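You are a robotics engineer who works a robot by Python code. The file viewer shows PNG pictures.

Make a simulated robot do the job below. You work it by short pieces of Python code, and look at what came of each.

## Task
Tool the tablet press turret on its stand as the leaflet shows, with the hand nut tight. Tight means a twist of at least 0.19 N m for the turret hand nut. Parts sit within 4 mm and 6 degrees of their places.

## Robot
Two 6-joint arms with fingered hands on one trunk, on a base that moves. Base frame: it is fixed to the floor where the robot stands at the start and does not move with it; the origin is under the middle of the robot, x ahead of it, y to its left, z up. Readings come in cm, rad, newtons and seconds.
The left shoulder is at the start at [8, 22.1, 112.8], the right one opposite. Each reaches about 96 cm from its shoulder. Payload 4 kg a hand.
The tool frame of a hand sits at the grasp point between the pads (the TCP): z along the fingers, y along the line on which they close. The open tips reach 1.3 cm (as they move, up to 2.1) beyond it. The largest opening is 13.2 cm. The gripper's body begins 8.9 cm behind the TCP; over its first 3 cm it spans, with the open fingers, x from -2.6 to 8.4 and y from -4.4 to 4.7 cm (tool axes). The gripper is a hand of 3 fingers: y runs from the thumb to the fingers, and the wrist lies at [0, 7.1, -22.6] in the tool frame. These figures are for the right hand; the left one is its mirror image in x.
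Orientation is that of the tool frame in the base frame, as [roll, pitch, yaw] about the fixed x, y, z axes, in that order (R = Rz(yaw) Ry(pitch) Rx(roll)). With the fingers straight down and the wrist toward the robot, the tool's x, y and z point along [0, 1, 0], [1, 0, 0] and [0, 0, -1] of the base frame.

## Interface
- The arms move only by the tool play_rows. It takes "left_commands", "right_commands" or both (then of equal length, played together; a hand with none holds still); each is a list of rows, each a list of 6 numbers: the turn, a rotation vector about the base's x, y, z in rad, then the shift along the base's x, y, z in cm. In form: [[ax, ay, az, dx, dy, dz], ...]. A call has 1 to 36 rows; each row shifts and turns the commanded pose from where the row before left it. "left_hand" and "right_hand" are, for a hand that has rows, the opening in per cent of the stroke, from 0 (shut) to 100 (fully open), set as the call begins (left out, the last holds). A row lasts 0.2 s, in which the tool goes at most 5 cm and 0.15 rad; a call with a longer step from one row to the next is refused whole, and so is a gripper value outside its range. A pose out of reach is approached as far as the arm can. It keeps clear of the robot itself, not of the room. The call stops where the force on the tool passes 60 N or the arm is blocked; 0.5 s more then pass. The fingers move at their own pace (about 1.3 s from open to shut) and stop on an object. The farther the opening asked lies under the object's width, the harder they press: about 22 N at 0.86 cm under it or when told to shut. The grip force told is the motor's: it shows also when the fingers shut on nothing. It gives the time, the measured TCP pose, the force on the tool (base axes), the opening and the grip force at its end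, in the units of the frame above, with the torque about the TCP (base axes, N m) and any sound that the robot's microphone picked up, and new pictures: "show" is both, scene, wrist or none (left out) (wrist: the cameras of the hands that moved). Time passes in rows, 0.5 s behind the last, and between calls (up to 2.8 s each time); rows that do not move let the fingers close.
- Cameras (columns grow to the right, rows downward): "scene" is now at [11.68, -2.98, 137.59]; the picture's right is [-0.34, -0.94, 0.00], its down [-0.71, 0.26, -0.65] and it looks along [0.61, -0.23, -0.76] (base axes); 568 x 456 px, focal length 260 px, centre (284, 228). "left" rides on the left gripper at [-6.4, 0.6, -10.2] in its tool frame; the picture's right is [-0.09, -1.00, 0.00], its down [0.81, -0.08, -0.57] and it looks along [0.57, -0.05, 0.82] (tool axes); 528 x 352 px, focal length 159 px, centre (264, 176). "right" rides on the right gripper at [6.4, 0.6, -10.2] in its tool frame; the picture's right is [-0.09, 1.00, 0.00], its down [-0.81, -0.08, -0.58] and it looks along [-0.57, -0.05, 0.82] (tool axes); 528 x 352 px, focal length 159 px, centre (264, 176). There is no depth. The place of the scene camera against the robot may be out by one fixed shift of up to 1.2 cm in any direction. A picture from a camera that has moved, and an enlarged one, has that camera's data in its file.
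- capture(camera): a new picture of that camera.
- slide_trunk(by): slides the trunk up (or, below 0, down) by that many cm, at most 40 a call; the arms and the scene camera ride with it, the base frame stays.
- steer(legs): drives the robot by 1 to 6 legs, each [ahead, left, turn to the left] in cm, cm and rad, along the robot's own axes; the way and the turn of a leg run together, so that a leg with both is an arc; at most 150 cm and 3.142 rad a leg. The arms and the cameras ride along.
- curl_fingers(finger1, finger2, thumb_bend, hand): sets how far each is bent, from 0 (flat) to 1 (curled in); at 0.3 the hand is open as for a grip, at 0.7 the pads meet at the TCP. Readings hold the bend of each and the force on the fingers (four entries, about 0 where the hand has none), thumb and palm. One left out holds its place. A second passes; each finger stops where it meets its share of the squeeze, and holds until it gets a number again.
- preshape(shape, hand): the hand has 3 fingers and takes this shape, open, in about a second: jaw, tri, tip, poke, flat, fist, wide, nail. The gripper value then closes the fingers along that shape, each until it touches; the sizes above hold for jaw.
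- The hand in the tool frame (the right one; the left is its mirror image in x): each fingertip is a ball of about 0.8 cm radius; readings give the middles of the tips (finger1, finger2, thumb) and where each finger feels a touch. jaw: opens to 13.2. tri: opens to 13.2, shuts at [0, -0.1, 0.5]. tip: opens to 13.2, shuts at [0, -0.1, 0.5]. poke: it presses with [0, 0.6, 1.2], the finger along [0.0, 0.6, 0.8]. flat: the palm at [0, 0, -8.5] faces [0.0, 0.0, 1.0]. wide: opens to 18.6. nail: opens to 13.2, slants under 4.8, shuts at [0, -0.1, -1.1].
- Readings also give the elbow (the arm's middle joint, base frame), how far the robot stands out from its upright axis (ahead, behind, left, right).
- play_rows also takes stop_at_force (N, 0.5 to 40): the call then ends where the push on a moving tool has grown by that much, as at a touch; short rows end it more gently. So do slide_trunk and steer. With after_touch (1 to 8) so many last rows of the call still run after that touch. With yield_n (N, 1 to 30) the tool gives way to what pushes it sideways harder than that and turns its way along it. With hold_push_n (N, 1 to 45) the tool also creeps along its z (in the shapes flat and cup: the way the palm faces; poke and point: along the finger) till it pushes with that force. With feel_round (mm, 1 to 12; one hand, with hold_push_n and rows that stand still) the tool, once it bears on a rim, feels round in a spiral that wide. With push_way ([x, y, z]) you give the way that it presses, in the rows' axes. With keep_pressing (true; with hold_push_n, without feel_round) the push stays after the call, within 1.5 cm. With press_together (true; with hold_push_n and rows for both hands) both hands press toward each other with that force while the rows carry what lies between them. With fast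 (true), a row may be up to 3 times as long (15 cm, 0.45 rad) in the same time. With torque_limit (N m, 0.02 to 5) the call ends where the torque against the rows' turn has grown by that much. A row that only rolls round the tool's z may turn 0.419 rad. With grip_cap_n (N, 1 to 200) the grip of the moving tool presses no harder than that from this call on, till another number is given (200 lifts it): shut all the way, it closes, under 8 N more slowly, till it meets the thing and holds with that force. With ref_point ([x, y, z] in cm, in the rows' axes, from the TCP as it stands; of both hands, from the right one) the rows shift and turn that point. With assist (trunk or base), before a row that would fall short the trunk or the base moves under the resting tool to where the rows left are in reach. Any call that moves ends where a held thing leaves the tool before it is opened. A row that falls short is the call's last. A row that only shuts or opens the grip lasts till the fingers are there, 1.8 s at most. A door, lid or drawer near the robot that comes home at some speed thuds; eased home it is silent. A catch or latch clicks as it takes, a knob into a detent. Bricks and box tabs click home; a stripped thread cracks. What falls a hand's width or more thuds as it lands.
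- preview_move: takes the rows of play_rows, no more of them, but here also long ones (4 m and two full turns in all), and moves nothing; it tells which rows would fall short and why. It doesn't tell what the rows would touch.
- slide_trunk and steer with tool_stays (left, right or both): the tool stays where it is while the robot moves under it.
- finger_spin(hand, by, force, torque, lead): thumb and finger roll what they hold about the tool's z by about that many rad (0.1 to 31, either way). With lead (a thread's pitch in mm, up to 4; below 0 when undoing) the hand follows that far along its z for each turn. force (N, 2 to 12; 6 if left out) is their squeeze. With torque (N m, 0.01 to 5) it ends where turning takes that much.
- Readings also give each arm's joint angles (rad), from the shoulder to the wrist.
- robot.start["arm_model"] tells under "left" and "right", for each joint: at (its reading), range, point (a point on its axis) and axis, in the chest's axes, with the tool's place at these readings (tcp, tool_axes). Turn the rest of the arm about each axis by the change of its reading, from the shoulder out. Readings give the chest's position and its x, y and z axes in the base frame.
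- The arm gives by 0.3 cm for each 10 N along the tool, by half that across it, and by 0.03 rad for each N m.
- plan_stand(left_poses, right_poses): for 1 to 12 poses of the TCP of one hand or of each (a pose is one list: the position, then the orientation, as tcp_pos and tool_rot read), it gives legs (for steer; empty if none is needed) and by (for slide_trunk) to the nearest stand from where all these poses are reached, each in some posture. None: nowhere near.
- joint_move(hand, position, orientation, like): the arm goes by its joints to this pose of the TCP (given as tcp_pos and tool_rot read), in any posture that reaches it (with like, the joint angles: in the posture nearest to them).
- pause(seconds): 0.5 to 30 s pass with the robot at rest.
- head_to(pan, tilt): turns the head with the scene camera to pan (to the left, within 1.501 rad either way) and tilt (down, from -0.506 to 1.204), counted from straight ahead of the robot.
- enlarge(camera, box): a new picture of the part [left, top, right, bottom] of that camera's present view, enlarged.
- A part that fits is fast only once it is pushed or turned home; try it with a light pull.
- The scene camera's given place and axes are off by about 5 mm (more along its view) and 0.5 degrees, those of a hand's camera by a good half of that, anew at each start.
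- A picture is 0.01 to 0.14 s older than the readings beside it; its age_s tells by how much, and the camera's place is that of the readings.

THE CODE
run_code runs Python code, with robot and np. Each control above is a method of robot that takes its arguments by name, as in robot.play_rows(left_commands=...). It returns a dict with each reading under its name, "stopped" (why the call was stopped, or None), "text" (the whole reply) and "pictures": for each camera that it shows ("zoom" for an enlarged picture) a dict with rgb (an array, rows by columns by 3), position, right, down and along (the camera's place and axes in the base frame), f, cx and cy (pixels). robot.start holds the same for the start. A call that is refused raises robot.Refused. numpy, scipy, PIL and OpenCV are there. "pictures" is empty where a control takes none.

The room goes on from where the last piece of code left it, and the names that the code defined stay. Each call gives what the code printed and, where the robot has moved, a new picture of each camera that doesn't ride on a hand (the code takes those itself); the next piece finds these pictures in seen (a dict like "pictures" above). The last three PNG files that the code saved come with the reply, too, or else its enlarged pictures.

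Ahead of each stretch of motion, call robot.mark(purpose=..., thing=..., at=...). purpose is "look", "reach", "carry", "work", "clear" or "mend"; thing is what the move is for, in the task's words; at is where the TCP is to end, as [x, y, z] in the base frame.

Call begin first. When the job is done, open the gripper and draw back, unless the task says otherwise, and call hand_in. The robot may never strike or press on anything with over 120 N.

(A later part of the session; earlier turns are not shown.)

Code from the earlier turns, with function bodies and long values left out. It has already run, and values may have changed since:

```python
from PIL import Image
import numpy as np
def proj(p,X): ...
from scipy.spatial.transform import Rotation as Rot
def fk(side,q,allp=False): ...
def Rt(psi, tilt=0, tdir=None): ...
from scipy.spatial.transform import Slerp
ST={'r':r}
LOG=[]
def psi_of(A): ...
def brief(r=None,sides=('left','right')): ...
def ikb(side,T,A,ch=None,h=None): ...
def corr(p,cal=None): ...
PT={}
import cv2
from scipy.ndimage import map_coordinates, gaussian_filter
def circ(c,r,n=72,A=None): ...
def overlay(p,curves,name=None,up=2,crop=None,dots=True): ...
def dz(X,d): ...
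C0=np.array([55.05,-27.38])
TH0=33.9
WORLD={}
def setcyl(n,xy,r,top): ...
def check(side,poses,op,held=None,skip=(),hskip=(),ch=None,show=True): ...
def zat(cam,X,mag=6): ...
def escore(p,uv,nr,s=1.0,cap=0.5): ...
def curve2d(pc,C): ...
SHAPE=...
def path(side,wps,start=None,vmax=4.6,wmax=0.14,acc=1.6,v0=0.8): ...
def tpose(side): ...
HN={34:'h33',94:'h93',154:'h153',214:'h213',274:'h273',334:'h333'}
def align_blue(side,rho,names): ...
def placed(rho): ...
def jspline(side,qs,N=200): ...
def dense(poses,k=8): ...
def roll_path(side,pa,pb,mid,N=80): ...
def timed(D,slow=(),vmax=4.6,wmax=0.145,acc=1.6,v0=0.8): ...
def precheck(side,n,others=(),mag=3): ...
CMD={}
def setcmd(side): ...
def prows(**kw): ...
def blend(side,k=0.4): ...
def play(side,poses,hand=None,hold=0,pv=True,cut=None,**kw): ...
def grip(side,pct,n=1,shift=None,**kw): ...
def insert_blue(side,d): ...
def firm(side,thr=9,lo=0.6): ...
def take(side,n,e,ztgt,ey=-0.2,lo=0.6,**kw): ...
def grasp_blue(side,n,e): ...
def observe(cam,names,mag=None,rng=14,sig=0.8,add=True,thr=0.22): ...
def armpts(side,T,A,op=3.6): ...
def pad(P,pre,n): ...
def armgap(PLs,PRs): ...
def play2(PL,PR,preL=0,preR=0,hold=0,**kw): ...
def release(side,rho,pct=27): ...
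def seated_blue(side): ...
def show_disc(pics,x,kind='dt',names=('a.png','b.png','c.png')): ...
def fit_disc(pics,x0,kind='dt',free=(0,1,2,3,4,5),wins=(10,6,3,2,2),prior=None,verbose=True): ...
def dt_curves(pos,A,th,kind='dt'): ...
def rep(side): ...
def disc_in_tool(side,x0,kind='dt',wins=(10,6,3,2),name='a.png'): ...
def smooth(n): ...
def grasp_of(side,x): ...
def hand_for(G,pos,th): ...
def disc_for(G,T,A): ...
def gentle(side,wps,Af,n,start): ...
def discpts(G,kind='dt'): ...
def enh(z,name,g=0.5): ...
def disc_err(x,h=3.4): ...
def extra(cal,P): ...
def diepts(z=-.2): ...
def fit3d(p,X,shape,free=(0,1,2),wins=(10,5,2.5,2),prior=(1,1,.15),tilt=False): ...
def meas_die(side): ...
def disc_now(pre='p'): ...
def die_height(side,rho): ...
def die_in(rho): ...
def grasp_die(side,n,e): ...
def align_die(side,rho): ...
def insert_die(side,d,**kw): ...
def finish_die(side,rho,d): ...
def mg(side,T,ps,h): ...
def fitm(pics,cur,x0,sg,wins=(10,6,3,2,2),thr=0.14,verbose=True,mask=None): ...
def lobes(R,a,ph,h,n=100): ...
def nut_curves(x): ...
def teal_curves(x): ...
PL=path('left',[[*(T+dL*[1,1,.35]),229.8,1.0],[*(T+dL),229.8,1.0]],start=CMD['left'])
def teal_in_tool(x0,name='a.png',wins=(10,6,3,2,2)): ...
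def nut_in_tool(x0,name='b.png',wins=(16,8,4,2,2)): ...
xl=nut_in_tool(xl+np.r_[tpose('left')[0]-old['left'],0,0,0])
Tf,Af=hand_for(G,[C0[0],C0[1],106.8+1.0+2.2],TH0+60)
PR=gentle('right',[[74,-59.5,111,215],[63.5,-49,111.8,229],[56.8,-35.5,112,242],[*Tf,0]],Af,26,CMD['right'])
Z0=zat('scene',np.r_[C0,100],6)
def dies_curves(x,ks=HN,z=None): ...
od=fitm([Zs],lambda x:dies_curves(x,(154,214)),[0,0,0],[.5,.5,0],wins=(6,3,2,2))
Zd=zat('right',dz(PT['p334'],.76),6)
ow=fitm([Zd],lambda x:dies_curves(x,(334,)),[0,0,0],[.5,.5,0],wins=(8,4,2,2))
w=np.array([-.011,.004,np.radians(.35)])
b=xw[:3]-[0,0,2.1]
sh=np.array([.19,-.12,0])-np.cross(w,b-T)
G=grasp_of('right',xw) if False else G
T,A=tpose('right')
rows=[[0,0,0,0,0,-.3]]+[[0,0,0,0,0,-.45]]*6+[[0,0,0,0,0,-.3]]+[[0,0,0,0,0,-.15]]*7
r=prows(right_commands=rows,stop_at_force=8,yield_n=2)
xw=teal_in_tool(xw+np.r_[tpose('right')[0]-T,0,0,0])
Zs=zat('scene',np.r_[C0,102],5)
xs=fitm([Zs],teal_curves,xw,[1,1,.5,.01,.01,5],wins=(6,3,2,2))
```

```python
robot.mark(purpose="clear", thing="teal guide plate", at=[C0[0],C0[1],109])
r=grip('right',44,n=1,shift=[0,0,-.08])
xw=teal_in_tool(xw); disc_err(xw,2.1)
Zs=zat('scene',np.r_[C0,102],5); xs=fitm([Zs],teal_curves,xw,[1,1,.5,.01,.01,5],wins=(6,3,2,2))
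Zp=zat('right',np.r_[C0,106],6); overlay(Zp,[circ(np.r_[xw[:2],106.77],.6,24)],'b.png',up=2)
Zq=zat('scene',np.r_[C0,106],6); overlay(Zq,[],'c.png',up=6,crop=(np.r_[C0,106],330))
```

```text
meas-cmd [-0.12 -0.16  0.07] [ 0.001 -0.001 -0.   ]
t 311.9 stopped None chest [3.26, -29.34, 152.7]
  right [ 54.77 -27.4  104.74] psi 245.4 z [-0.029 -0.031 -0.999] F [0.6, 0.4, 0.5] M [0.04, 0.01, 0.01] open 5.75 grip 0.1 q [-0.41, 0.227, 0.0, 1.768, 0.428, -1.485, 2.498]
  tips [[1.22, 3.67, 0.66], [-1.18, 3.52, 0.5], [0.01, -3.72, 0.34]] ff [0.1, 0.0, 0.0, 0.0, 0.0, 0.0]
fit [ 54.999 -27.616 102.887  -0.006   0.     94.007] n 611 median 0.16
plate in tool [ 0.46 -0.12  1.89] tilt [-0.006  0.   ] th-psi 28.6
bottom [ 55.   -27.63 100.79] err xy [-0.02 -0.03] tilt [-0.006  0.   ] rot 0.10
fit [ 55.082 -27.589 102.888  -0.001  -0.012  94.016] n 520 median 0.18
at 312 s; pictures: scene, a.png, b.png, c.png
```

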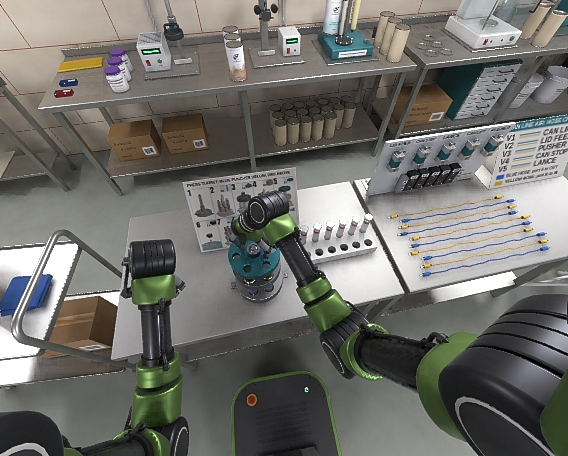

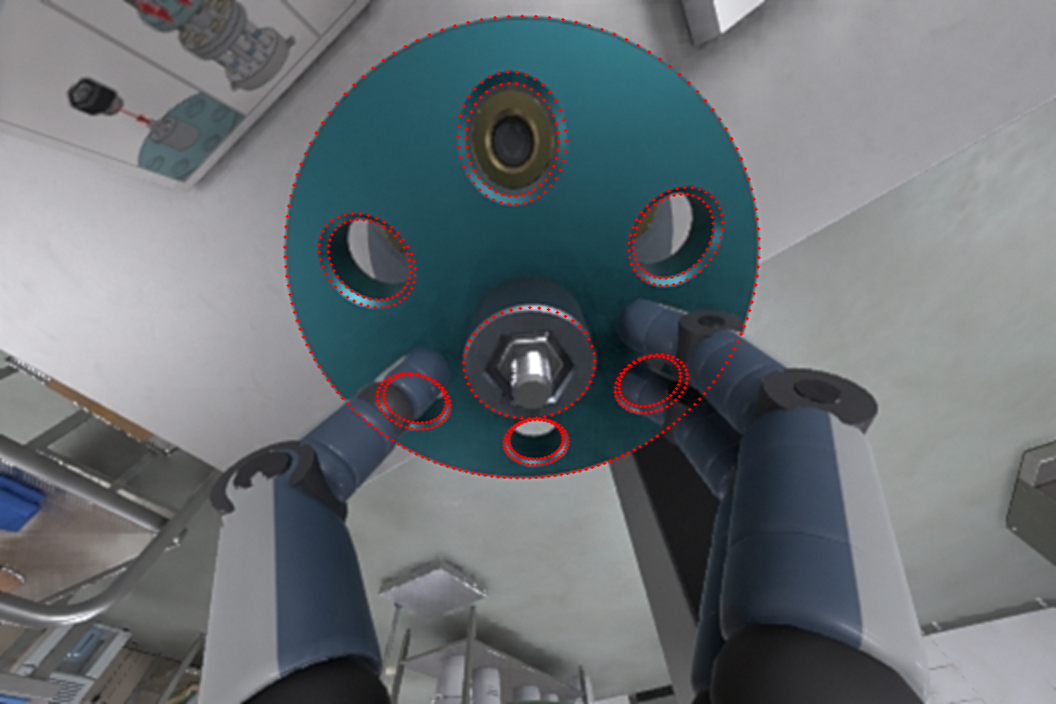

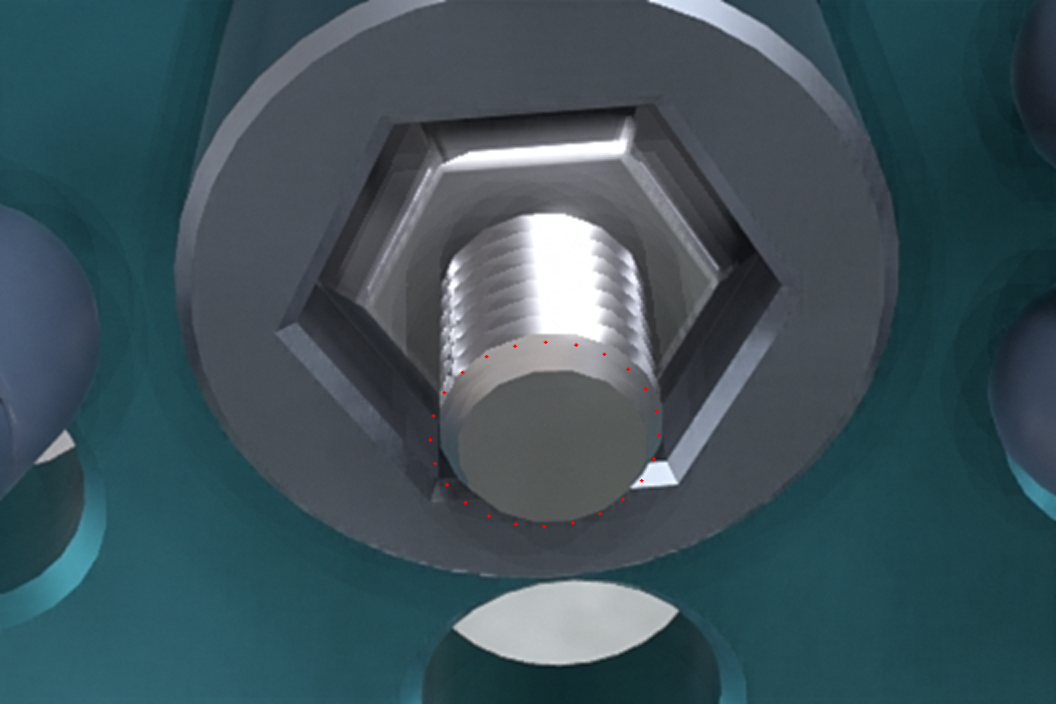

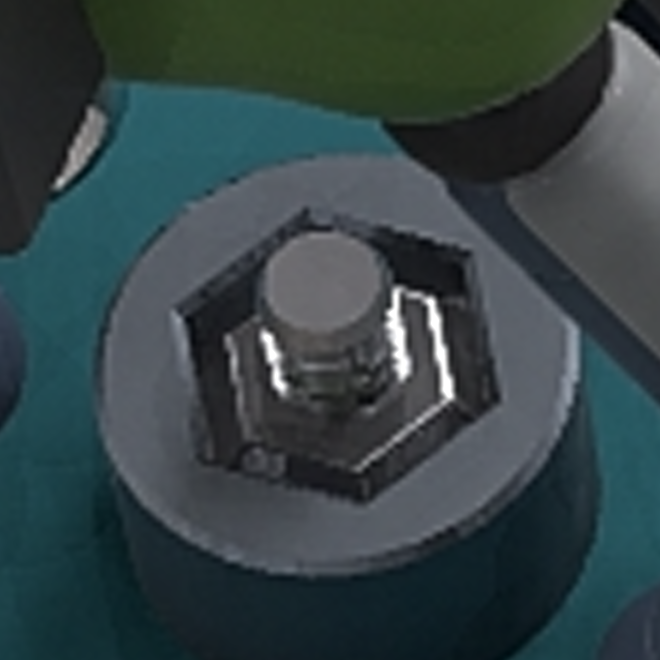

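```python
xp=fitm([Zp],lambda x:[circ(x[:3],x[3],40),circ(x[:3]+[0,0,-.12],x[4],40)],[*xw[:2],106.8,.48,.58],[.3,.3,.01,.1,.1],wins=(10,5,3,2))
pc=corr(Zp); cam=pc['position']; az=np.arctan2(*(cam[:2]-xp[:2])[::-1]); hs=np.linspace(105.1,106.9,181)
g=Zp['rgb'].astype(float).mean(2)
import matplotlib; matplotlib.use('Agg'); import matplotlib.pyplot as plt
plt.figure(figsize=(10,5))
for da in (-45,-35,-25,-15,30,40):
    a=az+np.radians(da); P=np.c_[np.full(181,xp[0]+xp[4]*np.cos(a)),np.full(181,xp[1]+xp[4]*np.sin(a)),hs]; uv=proj(pc,P)
    plt.plot(hs,map_coordinates(g,[uv[:,1],uv[:,0]],order=1),label=str(da))
plt.grid(); plt.xticks(np.arange(105.1,106.95,.1),rotation=45); plt.legend(); plt.savefig('a.png')
```

```text
fit [ 54.935 -27.628 106.8     0.497   0.586] n 68 median 0.17
Traceback (most recent call last):
  File "code118", line 4, in <module>
    import matplotlib; matplotlib.use('Agg'); import matplotlib.pyplot as plt
    ^^^^^^^^^^^^^^^^^
ModuleNotFoundError: No module named 'matplotlib'
at 312 s; pictures: none, as the robot has not moved
```

```python
das=np.radians(np.linspace(-70,70,281)); hs=np.linspace(106.9,105.1,361)
aa,hh=np.meshgrid(az+das,hs); P=np.stack([xp[0]+xp[4]*np.cos(aa),xp[1]+xp[4]*np.sin(aa),hh],-1).reshape(-1,3); uv=proj(pc,P)
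U=map_coordinates(g,[uv[:,1],uv[:,0]],order=1).reshape(hh.shape)
im=cv2.resize(np.clip(U,0,255).astype(np.uint8),None,fx=2,fy=2); im=cv2.cvtColor(im,cv2.COLOR_GRAY2RGB)
for h in np.arange(105.2,106.85,.1):
    y=int((106.9-h)/1.8*720); cv2.line(im,(0,y),(20,y),(255,0,0),1); cv2.putText(im,'%.1f'%h,(22,y+4),0,.4,(255,255,0),1)
Image.fromarray(im).save('a.png')
m=(hs>105.45)&(hs<106.55); V=U[m]-U[m].mean(0); ps=np.linspace(.12,.35,116)
sc=[np.abs((V*np.hanning(m.sum())[:,None]*np.exp(2j*np.pi*hs[m]/p)[:,None]).sum(0)).mean() for p in ps]; print(ps[np.argmax(sc)])
```

```text
0.174
at 312 s; pictures: a.png
```

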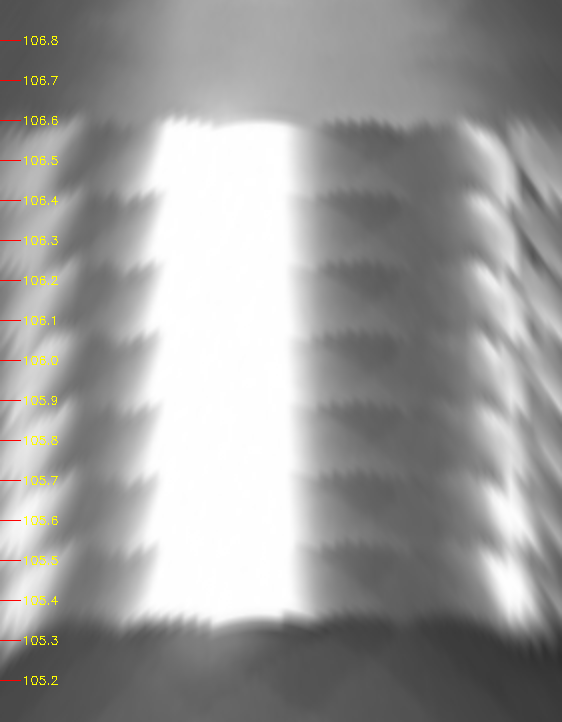

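```python
TEAL=np.array([55.04,-27.60,102.89,0,0,34.0]); setcyl('teal',TEAL,8.3,102.9); setcyl('tealhub',TEAL,2.15,105.45)
for k in list(WORLD):
    if k[0]=='D' or k in('disc','hub','collar'): WORLD.pop(k)
xl=nut_in_tool(xl); GN=grasp_of('left',xl)
T,A=CMD['right']; X=PT['r1']
WR=[[T[0],T[1],108.6,245,2],[59,-33.5,109,238],[65,-43.5,104,230],[X[0],X[1],97.5,228,3]]
PR=path('right',WR,start=CMD['right']); check('right',PR[1:],5.75)
Tf,Af=hand_for(GN,[C0[0],C0[1],106.8+.8+2.31],xl[5]-(229.7-215)); print(Tf,psi_of(Af),Af[:,2])
def nutpts(G):
    P=np.concatenate([circ([0,0,-.3],1.85,12),circ([0,0,-1.15],1.85,12),circ([0,0,-2.0],.9,8)]); return np.c_[P@G[1].T+G[0],np.full(len(P),.3)]
PL=gentle('left',[[48.8,-13,109.2,224],[52.5,-22,109.8,218],[*Tf,0]],Af,14,CMD['left']); check('left',PL,3.1,held=nutpts(GN))
for pre in (3,5,7): 
    n=max(len(PL)+pre,len(PR)); print(pre,armgap(pad(PL,pre,n),pad(PR,0,n)))
check('right',[(np.r_[X[:2],92.7],Rt(228))],5.0,skip=('r1',))
```

```text
fit [ 45.3    -4.367 108.601   0.045  -0.016  49.409] n 255 median 0.19
nut in tool [-0.05  0.27 -0.54] tilt [ 0.045 -0.016] th-psi 35.8
Traceback (most recent call last):
  File "code120", line 7, in <module>
    PR=path('right',WR,start=CMD['right']); check('right',PR[1:],5.75)
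                                            ~~~~~^^^^^^^^^^^^^^^^^^^^^
  File "code24", line 42, in check
    q=ikb(side,T,A,ch)
  File "code11", line 46, in ikb
    ss=[q for q in ik(side,T,A,c if ch is None else np.array(ch,float),hh if h is None else h) if q[5]<0 and abs(q[0])<1.9]
                   ~~^^^^^^^^^^^^^^^^^^^^^^^^^^^^^^^^^^^^^^^^^^^^^^^^^^^^^^^^^^^^^^^^^^^^^^^^^
  File "code9", line 19, in ik
    w=A0.T@(P[5]-T0); W=T+A@w
            ~^^^
IndexError: invalid index to scalar variable.
at 312 s; pictures: b.png
```

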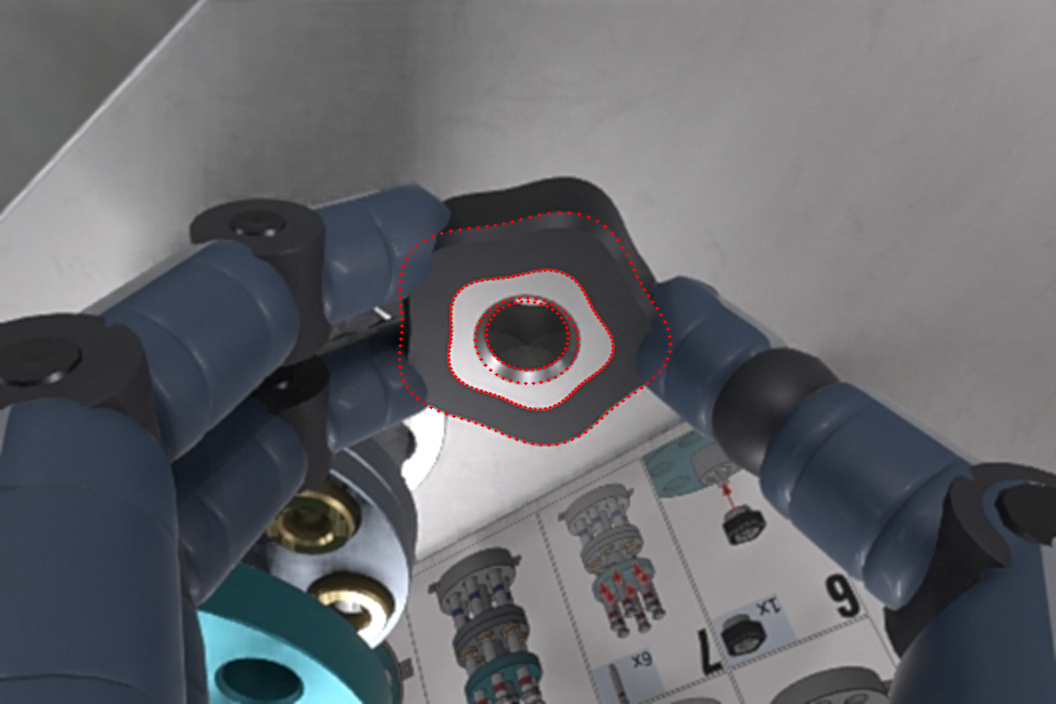

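```python
Z0={s:fk(s,np.zeros(7),True) for s in ('left','right')}
for s in ('left','right'): print(ikb(s,*tpose(s)).round(3)); 
print([k for k in ST['r'] if 'joint' in k]); brief()
import types,dis
used=set()
def names(co):
    for i in dis.get_instructions(co):
        if i.opname=='LOAD_GLOBAL': used.add(i.argval)
    for c in co.co_consts:
        if isinstance(c,types.CodeType): names(c)
for k,v in list(globals().items()):
    if isinstance(v,types.FunctionType) and v.__code__.co_filename.startswith('code'): names(v.__code__)
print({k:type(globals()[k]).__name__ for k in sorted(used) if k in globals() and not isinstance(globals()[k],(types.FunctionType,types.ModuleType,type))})
T,A=CMD['right']; X=PT['r1']
WR=[[T[0],T[1],108.6,245,2],[59,-33.5,109,238],[65,-43.5,104,230],[X[0],X[1],97.5,228,3]]
PR=path('right',WR,start=CMD['right']); check('right',PR[1:],5.75)
Tf,Af=hand_for(GN,[C0[0],C0[1],106.8+.8+2.31],xl[5]-(229.7-215)); print(Tf,psi_of(Af),Af[:,2])
def nutpts(G):
    P=np.concatenate([circ([0,0,-.3],1.85,12),circ([0,0,-1.15],1.85,12),circ([0,0,-2.0],.9,8)]); return np.c_[P@G[1].T+G[0],np.full(len(P),.3)]
PL=gentle('left',[[48.8,-13,109.2,224],[52.5,-22,109.8,218],[*Tf,0]],Af,14,CMD['left']); check('left',PL,3.1,held=nutpts(GN))
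for pre in (3,5,7): 
    n=max(len(PL)+pre,len(PR)); print(pre,armgap(pad(PL,pre,n),pad(PR,0,n)))
check('right',[(np.r_[X[:2],92.7],Rt(228))],5.0,skip=('r1',))
```

```text
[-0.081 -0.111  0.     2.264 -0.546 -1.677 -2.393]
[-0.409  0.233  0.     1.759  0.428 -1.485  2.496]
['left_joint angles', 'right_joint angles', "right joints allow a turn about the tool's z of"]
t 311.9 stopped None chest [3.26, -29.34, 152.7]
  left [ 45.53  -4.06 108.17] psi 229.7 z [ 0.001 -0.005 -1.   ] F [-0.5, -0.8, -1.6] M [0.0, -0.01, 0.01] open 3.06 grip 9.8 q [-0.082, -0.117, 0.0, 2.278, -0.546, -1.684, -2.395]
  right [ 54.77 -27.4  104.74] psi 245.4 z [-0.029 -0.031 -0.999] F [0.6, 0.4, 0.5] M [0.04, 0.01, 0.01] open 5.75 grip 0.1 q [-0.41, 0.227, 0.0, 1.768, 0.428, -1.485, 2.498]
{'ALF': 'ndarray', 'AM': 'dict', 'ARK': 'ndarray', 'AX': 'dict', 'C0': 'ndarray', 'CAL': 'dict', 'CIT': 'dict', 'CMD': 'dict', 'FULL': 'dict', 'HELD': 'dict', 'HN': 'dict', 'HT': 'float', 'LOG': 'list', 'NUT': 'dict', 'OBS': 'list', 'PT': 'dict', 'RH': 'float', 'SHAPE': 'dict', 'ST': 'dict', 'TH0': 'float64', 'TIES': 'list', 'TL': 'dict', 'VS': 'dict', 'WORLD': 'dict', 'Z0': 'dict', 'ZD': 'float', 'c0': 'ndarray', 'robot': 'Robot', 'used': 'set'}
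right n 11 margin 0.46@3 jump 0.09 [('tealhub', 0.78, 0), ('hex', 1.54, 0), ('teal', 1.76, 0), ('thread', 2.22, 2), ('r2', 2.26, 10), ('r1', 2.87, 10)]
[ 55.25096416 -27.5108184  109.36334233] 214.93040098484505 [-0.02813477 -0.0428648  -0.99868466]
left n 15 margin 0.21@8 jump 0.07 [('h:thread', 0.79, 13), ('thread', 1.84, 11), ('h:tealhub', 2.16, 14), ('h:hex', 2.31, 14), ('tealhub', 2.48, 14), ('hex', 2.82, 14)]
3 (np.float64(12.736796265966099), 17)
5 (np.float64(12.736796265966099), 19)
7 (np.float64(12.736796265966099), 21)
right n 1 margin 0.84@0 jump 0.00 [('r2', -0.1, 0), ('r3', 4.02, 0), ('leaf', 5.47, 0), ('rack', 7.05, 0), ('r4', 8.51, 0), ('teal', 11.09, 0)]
at 312 s; pictures: none, as the robot has not moved
```

```python
WR=[[T[0],T[1],108.6,245,2],[59,-33.5,109,234],[65,-43.5,104,217],[X[0],X[1],97.5,210,3]]
PR=path('right',WR,start=CMD['right']); check('right',PR[1:],5.75)
robot.mark(purpose="carry", thing="hand nut (the right hand draws clear toward the red punches)", at=[*Tf[:2],108.4])
play2(PL,PR,preL=2)
xl=nut_in_tool(disc_for(GN,*tpose('left')),name='a.png')
Zl=zat('left',TEAL[:3],1.4); xtl=fitm([Zl],teal_curves,TEAL,[.5,.5,.2,.005,.005,1],wins=(8,4,2,2)); overlay(Zl,[np.concatenate(teal_curves(xtl)),np.concatenate(nut_curves(xl))],'b.png')
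Zs=zat('scene',np.r_[C0,107],6); xts=fitm([Zs],teal_curves,TEAL,[.5,.5,0,0,0,1],wins=(6,3,2,2)); xns=fitm([Zs],nut_curves,xl,[.5,.5,.1,.01,.01,3],wins=(6,3,2,2)); overlay(Zs,[np.concatenate(teal_curves(xts)),np.concatenate(nut_curves(xns))],'c.png')
print('wrist nut-teal',(xl[:3]-xtl[:3]).round(2),'scene',(xns[:3]-xts[:3]).round(2))
print({k:v for k,v in ST['r'].items() if 'allow' in k})
```

```text
right n 11 margin 0.41@7 jump 0.08 [('tealhub', 0.78, 0), ('hex', 1.54, 0), ('teal', 1.76, 0), ('thread', 2.24, 2), ('r2', 2.8, 10), ('r1', 2.88, 10)]
arm gap (np.float64(11.6932233941452), 16) rows 16
   meas-cmd [-0.13 -0.12  0.2 ] [ 0.     0.002 -0.001]
   meas-cmd [ 0.19 -0.14  0.15] [ 0.006  0.001 -0.002]
t 316.2 stopped None chest [3.4, -29.41, 152.55]
  left [ 55.12 -27.57 109.52] psi 214.9 z [-0.029 -0.043 -0.999] F [-0.2, 0.0, -0.7] M [0.03, 0.01, -0.02] open 3.05 grip 10.2 q [-0.548, 0.283, 0.0, 1.843, -0.592, -1.768, -2.21]
  right [ 67.53 -46.92  97.56] psi 209.8 z [-0.001  0.004 -1.   ] F [-0.8, 0.9, 0.1] M [0.02, 0.0, 0.02] open 5.81 grip 0.0 q [-0.01, 0.325, 0.0, 1.414, 0.354, -1.127, 2.588]
fit [ 54.891 -27.708 110.113  -0.002   0.001  34.602] n 252 median 0.16
nut in tool [-0.05  0.26 -0.54] tilt [-0.002  0.001] th-psi 35.7
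fit [ 55.134 -27.643 102.937  -0.     -0.001  33.98 ] n 548 median 0.18
fit [ 55.049 -27.594 102.89    0.      0.     34.137] n 383 median 0.17
fit [ 54.905 -27.553 110.113  -0.003   0.196  29.865] n 132 median 0.22
wrist nut-teal [-0.24 -0.07  7.18] scene [-0.14  0.04  7.22]
{"left joints allow a turn about the tool's z of": [0.873, -0.349], "right joints allow a turn about the tool's z of": [0.349, -1.92]}
at 316 s; pictures: scene, a.png, b.png, c.png
```

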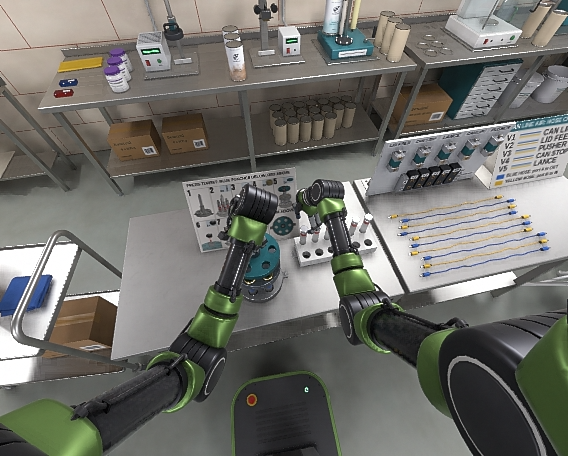

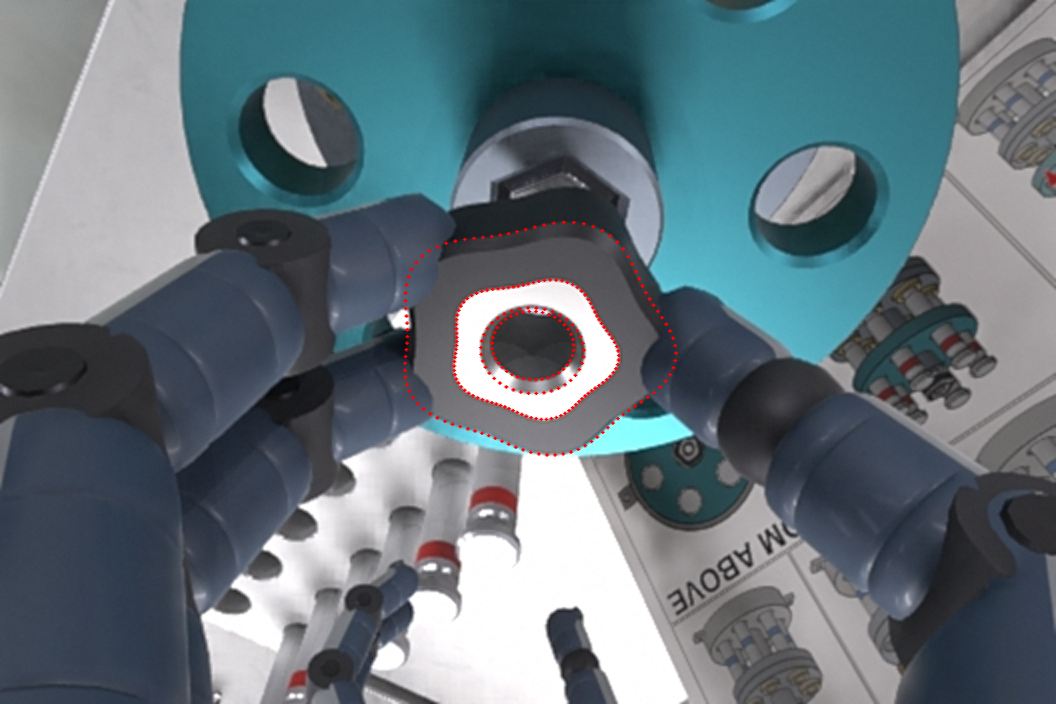

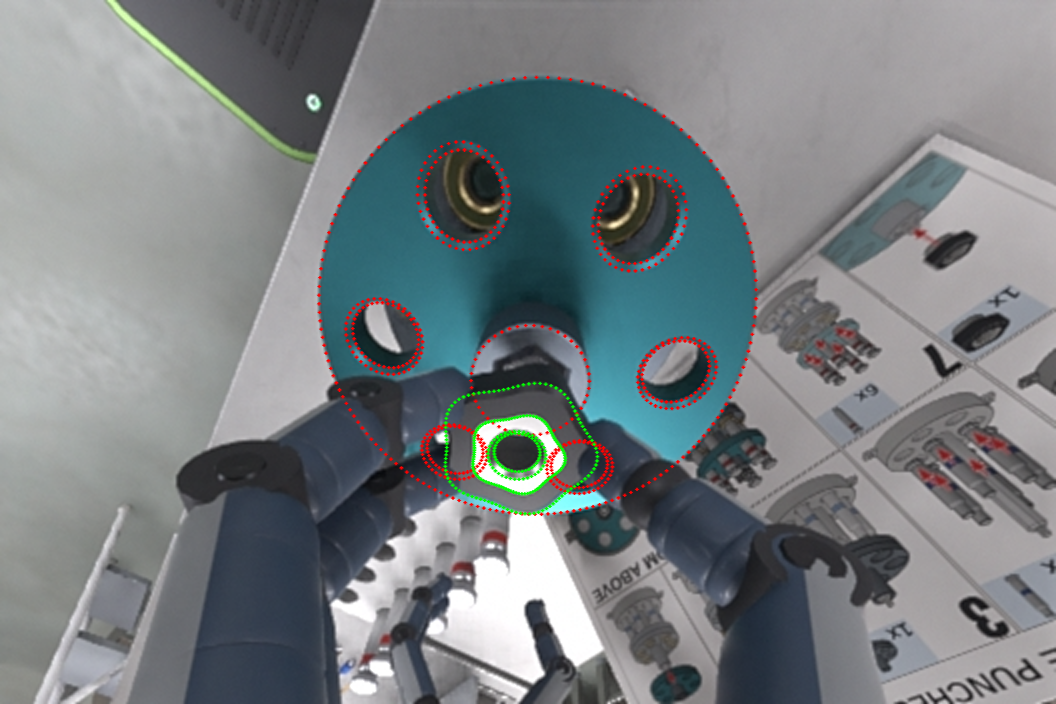

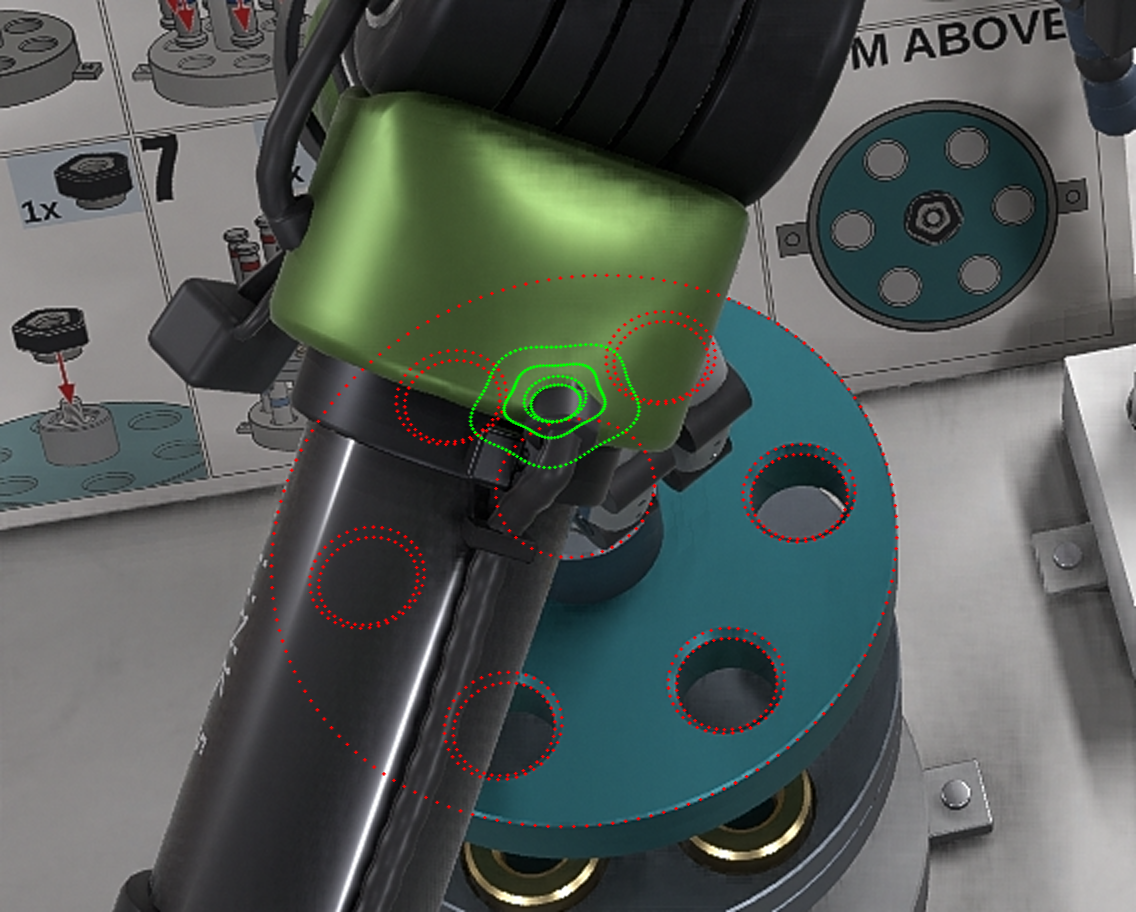

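```python
T,A=tpose('left'); dd=np.array([.22,.07])
rows=[[0,0,0,dd[0]*.7,dd[1]*.7,-.15],[0,0,0,dd[0]*.3,dd[1]*.3,-.25]]+[[0,0,0,0,0,-.2]]*2+[[0,0,0,0,0,-.12]]*12
r=prows(left_commands=rows,stop_at_force=3); brief(sides=['left']); rep('left')
def nut_state(x0,show=True):
    T,A=tpose('left'); Z=zat('left',x0[:3],2.5); best=[]
    pc=corr(Z)
    for ph in x0[5]+np.arange(-36,36,4):
        cs=[curve2d(pc,C) for C in nut_curves(np.r_[x0[:5],ph])[:2]]; uv=np.concatenate([c[0] for c in cs]); nr=np.concatenate([c[1] for c in cs])
        best.append((escore(Z,uv[None]+np.arange(-4,4.1,1)[:,None,None]*nr[None],nr[None],1.5).max(0).mean(),ph))
    x=fitm([Z],nut_curves,np.r_[x0[:5],max(best)[1]],[1,1,.5,.1,.1,10],wins=(16,8,4,2,2),verbose=False); overlay(Z,[np.concatenate(nut_curves(x))],'a.png')
    Z2=zat('left',TEAL[:3],1.4); xt_=fitm([Z2],teal_curves,TEAL,[.5,.5,.3,.005,.005,1],wins=(8,4,2,2),verbose=False); overlay(Z2,[np.concatenate(teal_curves(xt_))],'b.png')
    print('nut',x.round(3),'in tool',(A.T@(x[:3]-T)).round(2),'| nut-teal',(x[:3]-xt_[:3]).round(2),'gap under boss %.2f'%(x[2]-xt_[2]-2.55-2.31),'teal rot %.2f'%xt_[5]); return x
xl=nut_state(xl+np.r_[tpose('left')[0]-T,0,0,0])
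```

```text
t 318.4 stopped stopped in row 9 (left hand): the force on the tool changed by as much as was asked; the commanded pose now lies on the row's line, as far along as the tool got chest [3.39, -29.4, 152.54]
  left [ 55.31 -27.64 108.29] psi 214.8 z [-0.029 -0.043 -0.999] F [-0.9, 1.1, -1.7] M [0.01, -0.02, -0.01] open 3.06 grip 10.2 q [-0.545, 0.278, 0.0, 1.817, -0.586, -1.74, -2.196]
   F [-0.9, 1.1, -1.7] M [0.01, -0.02, -0.01] grip 10.2 open 3.06 ff [5.1, 3.9, 0.1, 0.0, 6.7, 0.0] 
   tips [[-1.25, 2.17, 0.49], [1.25, 2.18, 0.56], [0.0, -2.08, 0.24]] touch [[-0.79, 1.98, 0.95], [0.86, 2.03, 0.72], [-0.08, -1.75, 0.28]] bend [0.62, 0.62, 0.61]
nut [ 55.11  -27.6   109.079   0.012   0.002  34.873] in tool [-0.04  0.27 -0.51] | nut-teal [ 0.03 -0.04  6.07] gap under boss 1.21 teal rot 34.05
at 318 s; pictures: scene, a.png, b.png
```

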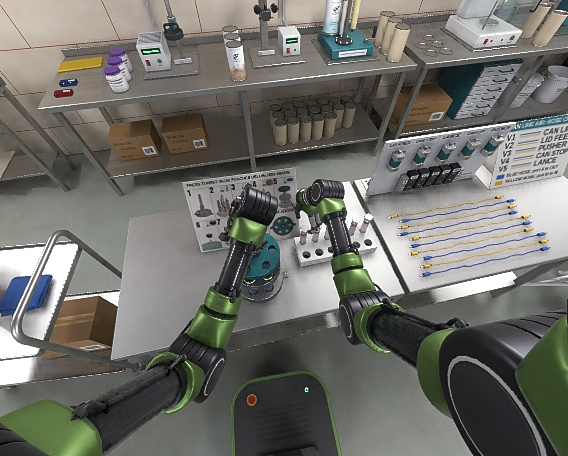

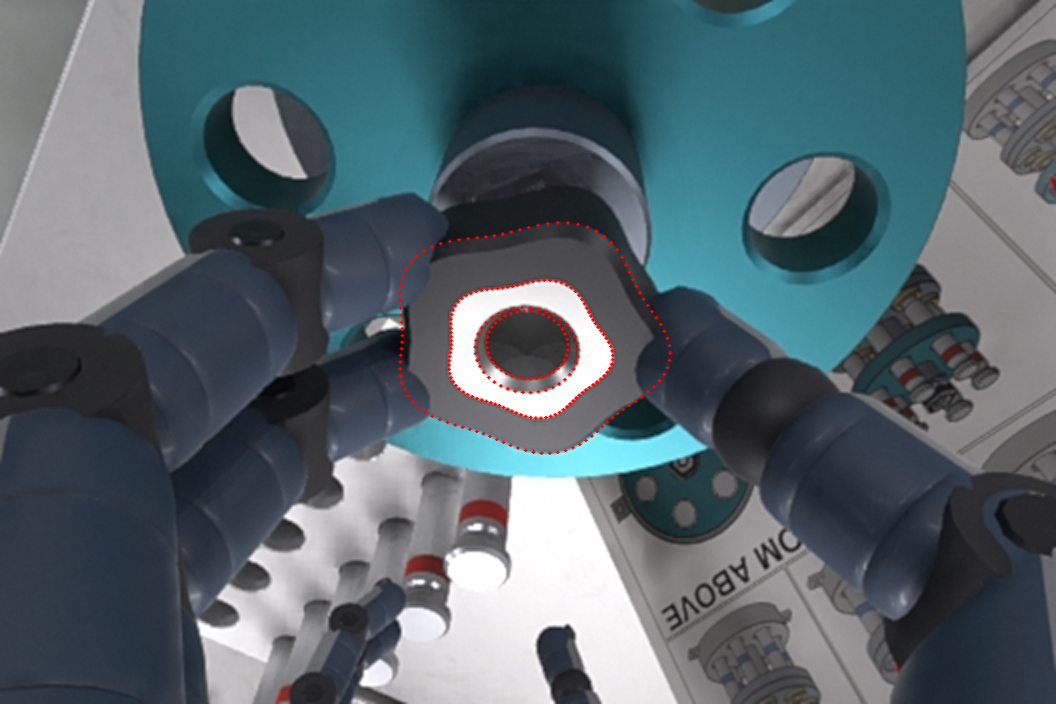

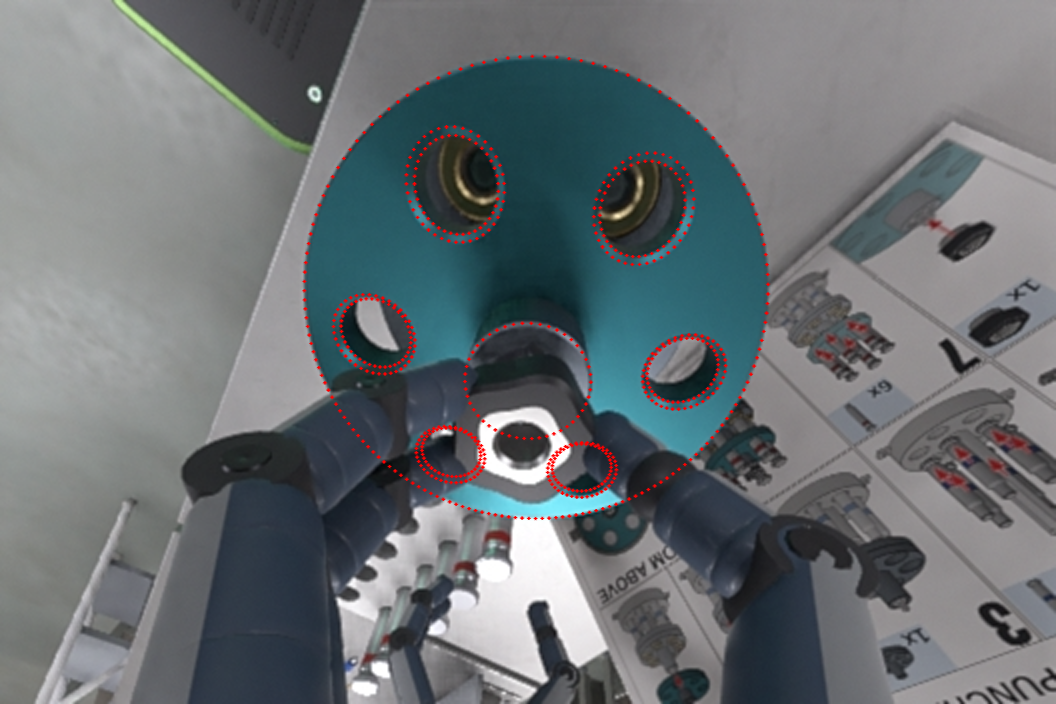

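```python
robot.mark(purpose="work", thing="hand nut", at=[C0[0],C0[1],107.2])
T,A=tpose('left'); ref=(xl[:3]-T)*[1,1,0]; print(ref.round(2))
rows=[[0]*6]*2+[[0,0,-.1,0,0,0]]*6+[[0]*6]*2
print(robot.preview_move(left_commands=rows)['text'][:300])
r=prows(left_commands=rows,hold_push_n=3,push_way=[0,0,-1],ref_point=[float(v) for v in ref],torque_limit=0.12); brief(sides=['left']); rep('left')
print({k:v for k,v in r.items() if k not in LOG[-2] or 'allow' in k or 'sound' in k} .keys(), r.get('sound'))
xl=nut_state(xl+[0,0,0,0,0,-34])
```

```text
[-0.23 -0.1   0.  ]
every row is in reach
left fingertips at the last pose, as now bent (base frame): [[53.2, -26.3, 108.0], [53.2, -28.7, 108.1], [57.5, -27.5, 108.0]]
t 320.6 stopped None chest [3.35, -29.38, 152.7]
  left [ 55.45 -27.59 108.19] psi 180.7 z [-0.05  -0.023 -0.998] F [-3.7, 2.9, 1.1] M [0.0, 0.11, -0.01] open 3.06 grip 10.1 q [-0.489, 0.222, 0.0, 1.885, -0.279, -1.513, -2.709]
   F [-3.34, 2.43, 1.42] M [0.0, 0.11, -0.01] grip 10.1 open 3.06 ff [6.3, 5.2, 0.1, 0.1, 5.9, 0.0] 
   tips [[-1.18, 2.24, 0.47], [1.25, 2.18, 0.56], [0.0, -2.08, 0.24]] touch [[-0.77, 2.12, 0.95], [0.86, 2.08, 0.95], [-0.01, -1.69, 0.3]] bend [0.61, 0.62, 0.61]
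dict_keys(['text', 'left_mean force', 'right_mean force', "left joints allow a turn about the tool's z of", 'pictures']) None
nut [ 55.183 -27.65  108.639   0.009  -0.003   1.831] in tool [-0.07  0.33 -0.49] | nut-teal [-0.01  0.    5.76] gap under boss 0.90 teal rot 34.07
at 321 s; pictures: scene, a.png, b.png
```

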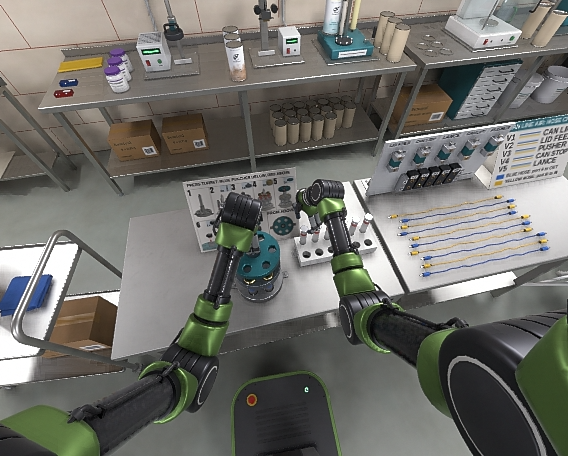

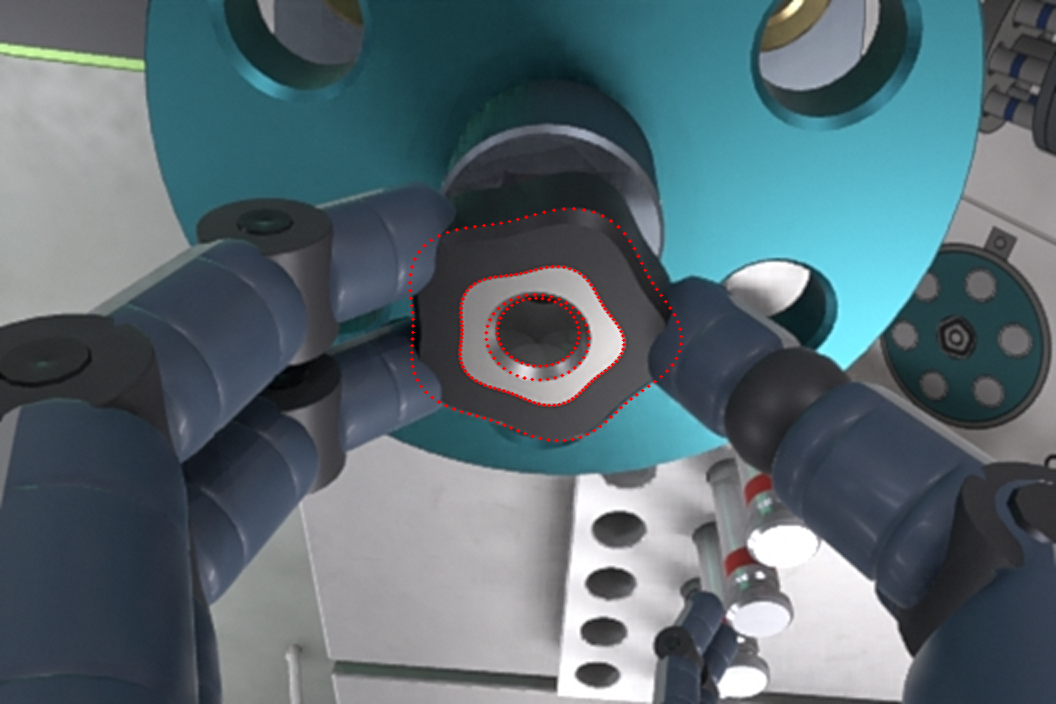

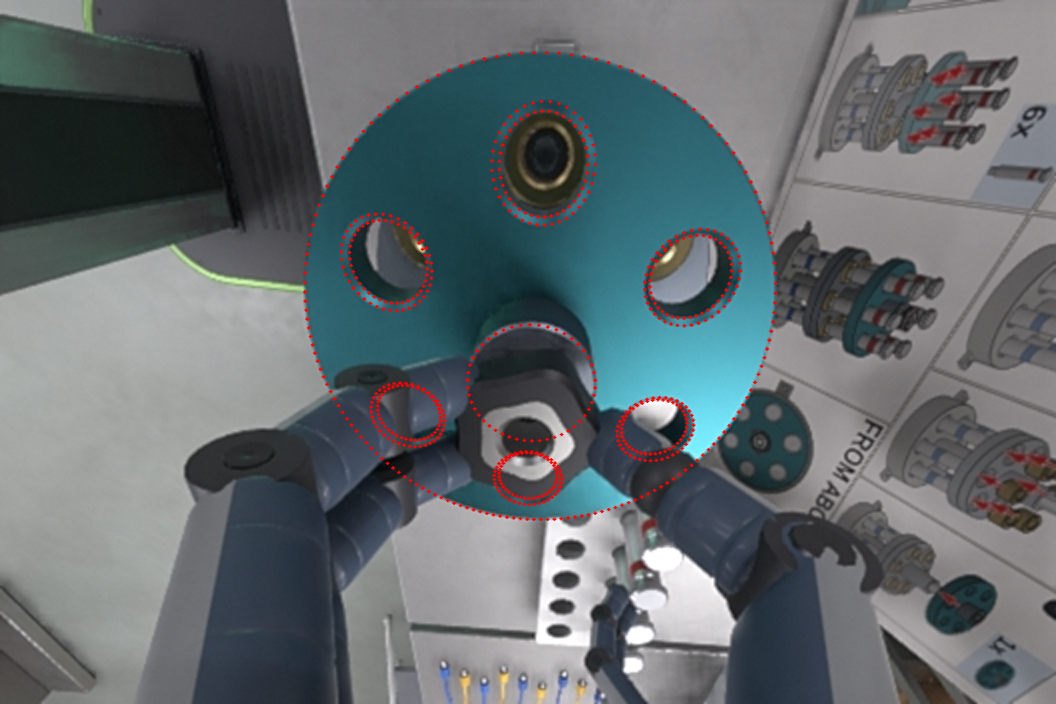

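```python
T,A=tpose('left'); A1=Rt(210); T1=xl[:3]-A1@np.array([0,.15,-.35]); print(T,T1)
r=grip('left',40,n=1,shift=[-.05,.03,0])
T2,A2=CMD['left']; sl=Slerp([0,1],Rot.from_matrix(np.array([A2,A1])))
P=[(T2+(T1-T2)*u,sl(u).as_matrix()) for u in np.r_[0,.12,.36,.64,.88,1]]
play('left',P); xl=nut_state(xl)
print({k:v for k,v in ST['r'].items() if 'allow' in k})
```

```text
[ 55.48619971 -27.72510291 108.13683306] [ 55.31261715 -27.5750444  108.28898826]
   meas-cmd [-0.06 -0.01 -0.25] [0.002 0.002 0.   ]
t 323.4 stopped None chest [3.41, -29.43, 152.71]
  left [ 55.33 -27.75 107.97] psi 180.7 z [-0.05  -0.023 -0.998] F [0.0, -0.7, 1.1] M [-0.04, -0.02, -0.01] open 5.22 grip 0.1 q [-0.489, 0.218, 0.0, 1.887, -0.279, -1.511, -2.707]
  tips [[-1.24, 3.34, 0.44], [1.18, 3.44, 0.41], [-0.04, -3.5, 0.43]] ff [0.0, 0.0, 0.0, 0.0, 0.1, 0.0]
   meas-cmd [-0.02 -0.01 -0.1 ] [ 0.001 -0.    -0.007]
t 324.9 stopped None chest [3.42, -29.44, 152.71]
  left [ 55.36 -27.61 108.22] psi 209.7 z [-0.001  0.001 -1.   ] F [-0.2, -0.3, -0.3] M [0.0, -0.01, 0.01] open 5.17 grip 0.1 q [-0.569, 0.257, 0.0, 1.829, -0.609, -1.681, -2.258]
nut [ 55.064 -27.548 108.601  -0.      0.      1.839] in tool [-0.14  0.18 -0.41] | nut-teal [-0.   -0.04  5.72] gap under boss 0.86 teal rot 34.18
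{"left joints allow a turn about the tool's z of": [0.698, -0.524]}
at 325 s; pictures: scene, a.png, b.png
```

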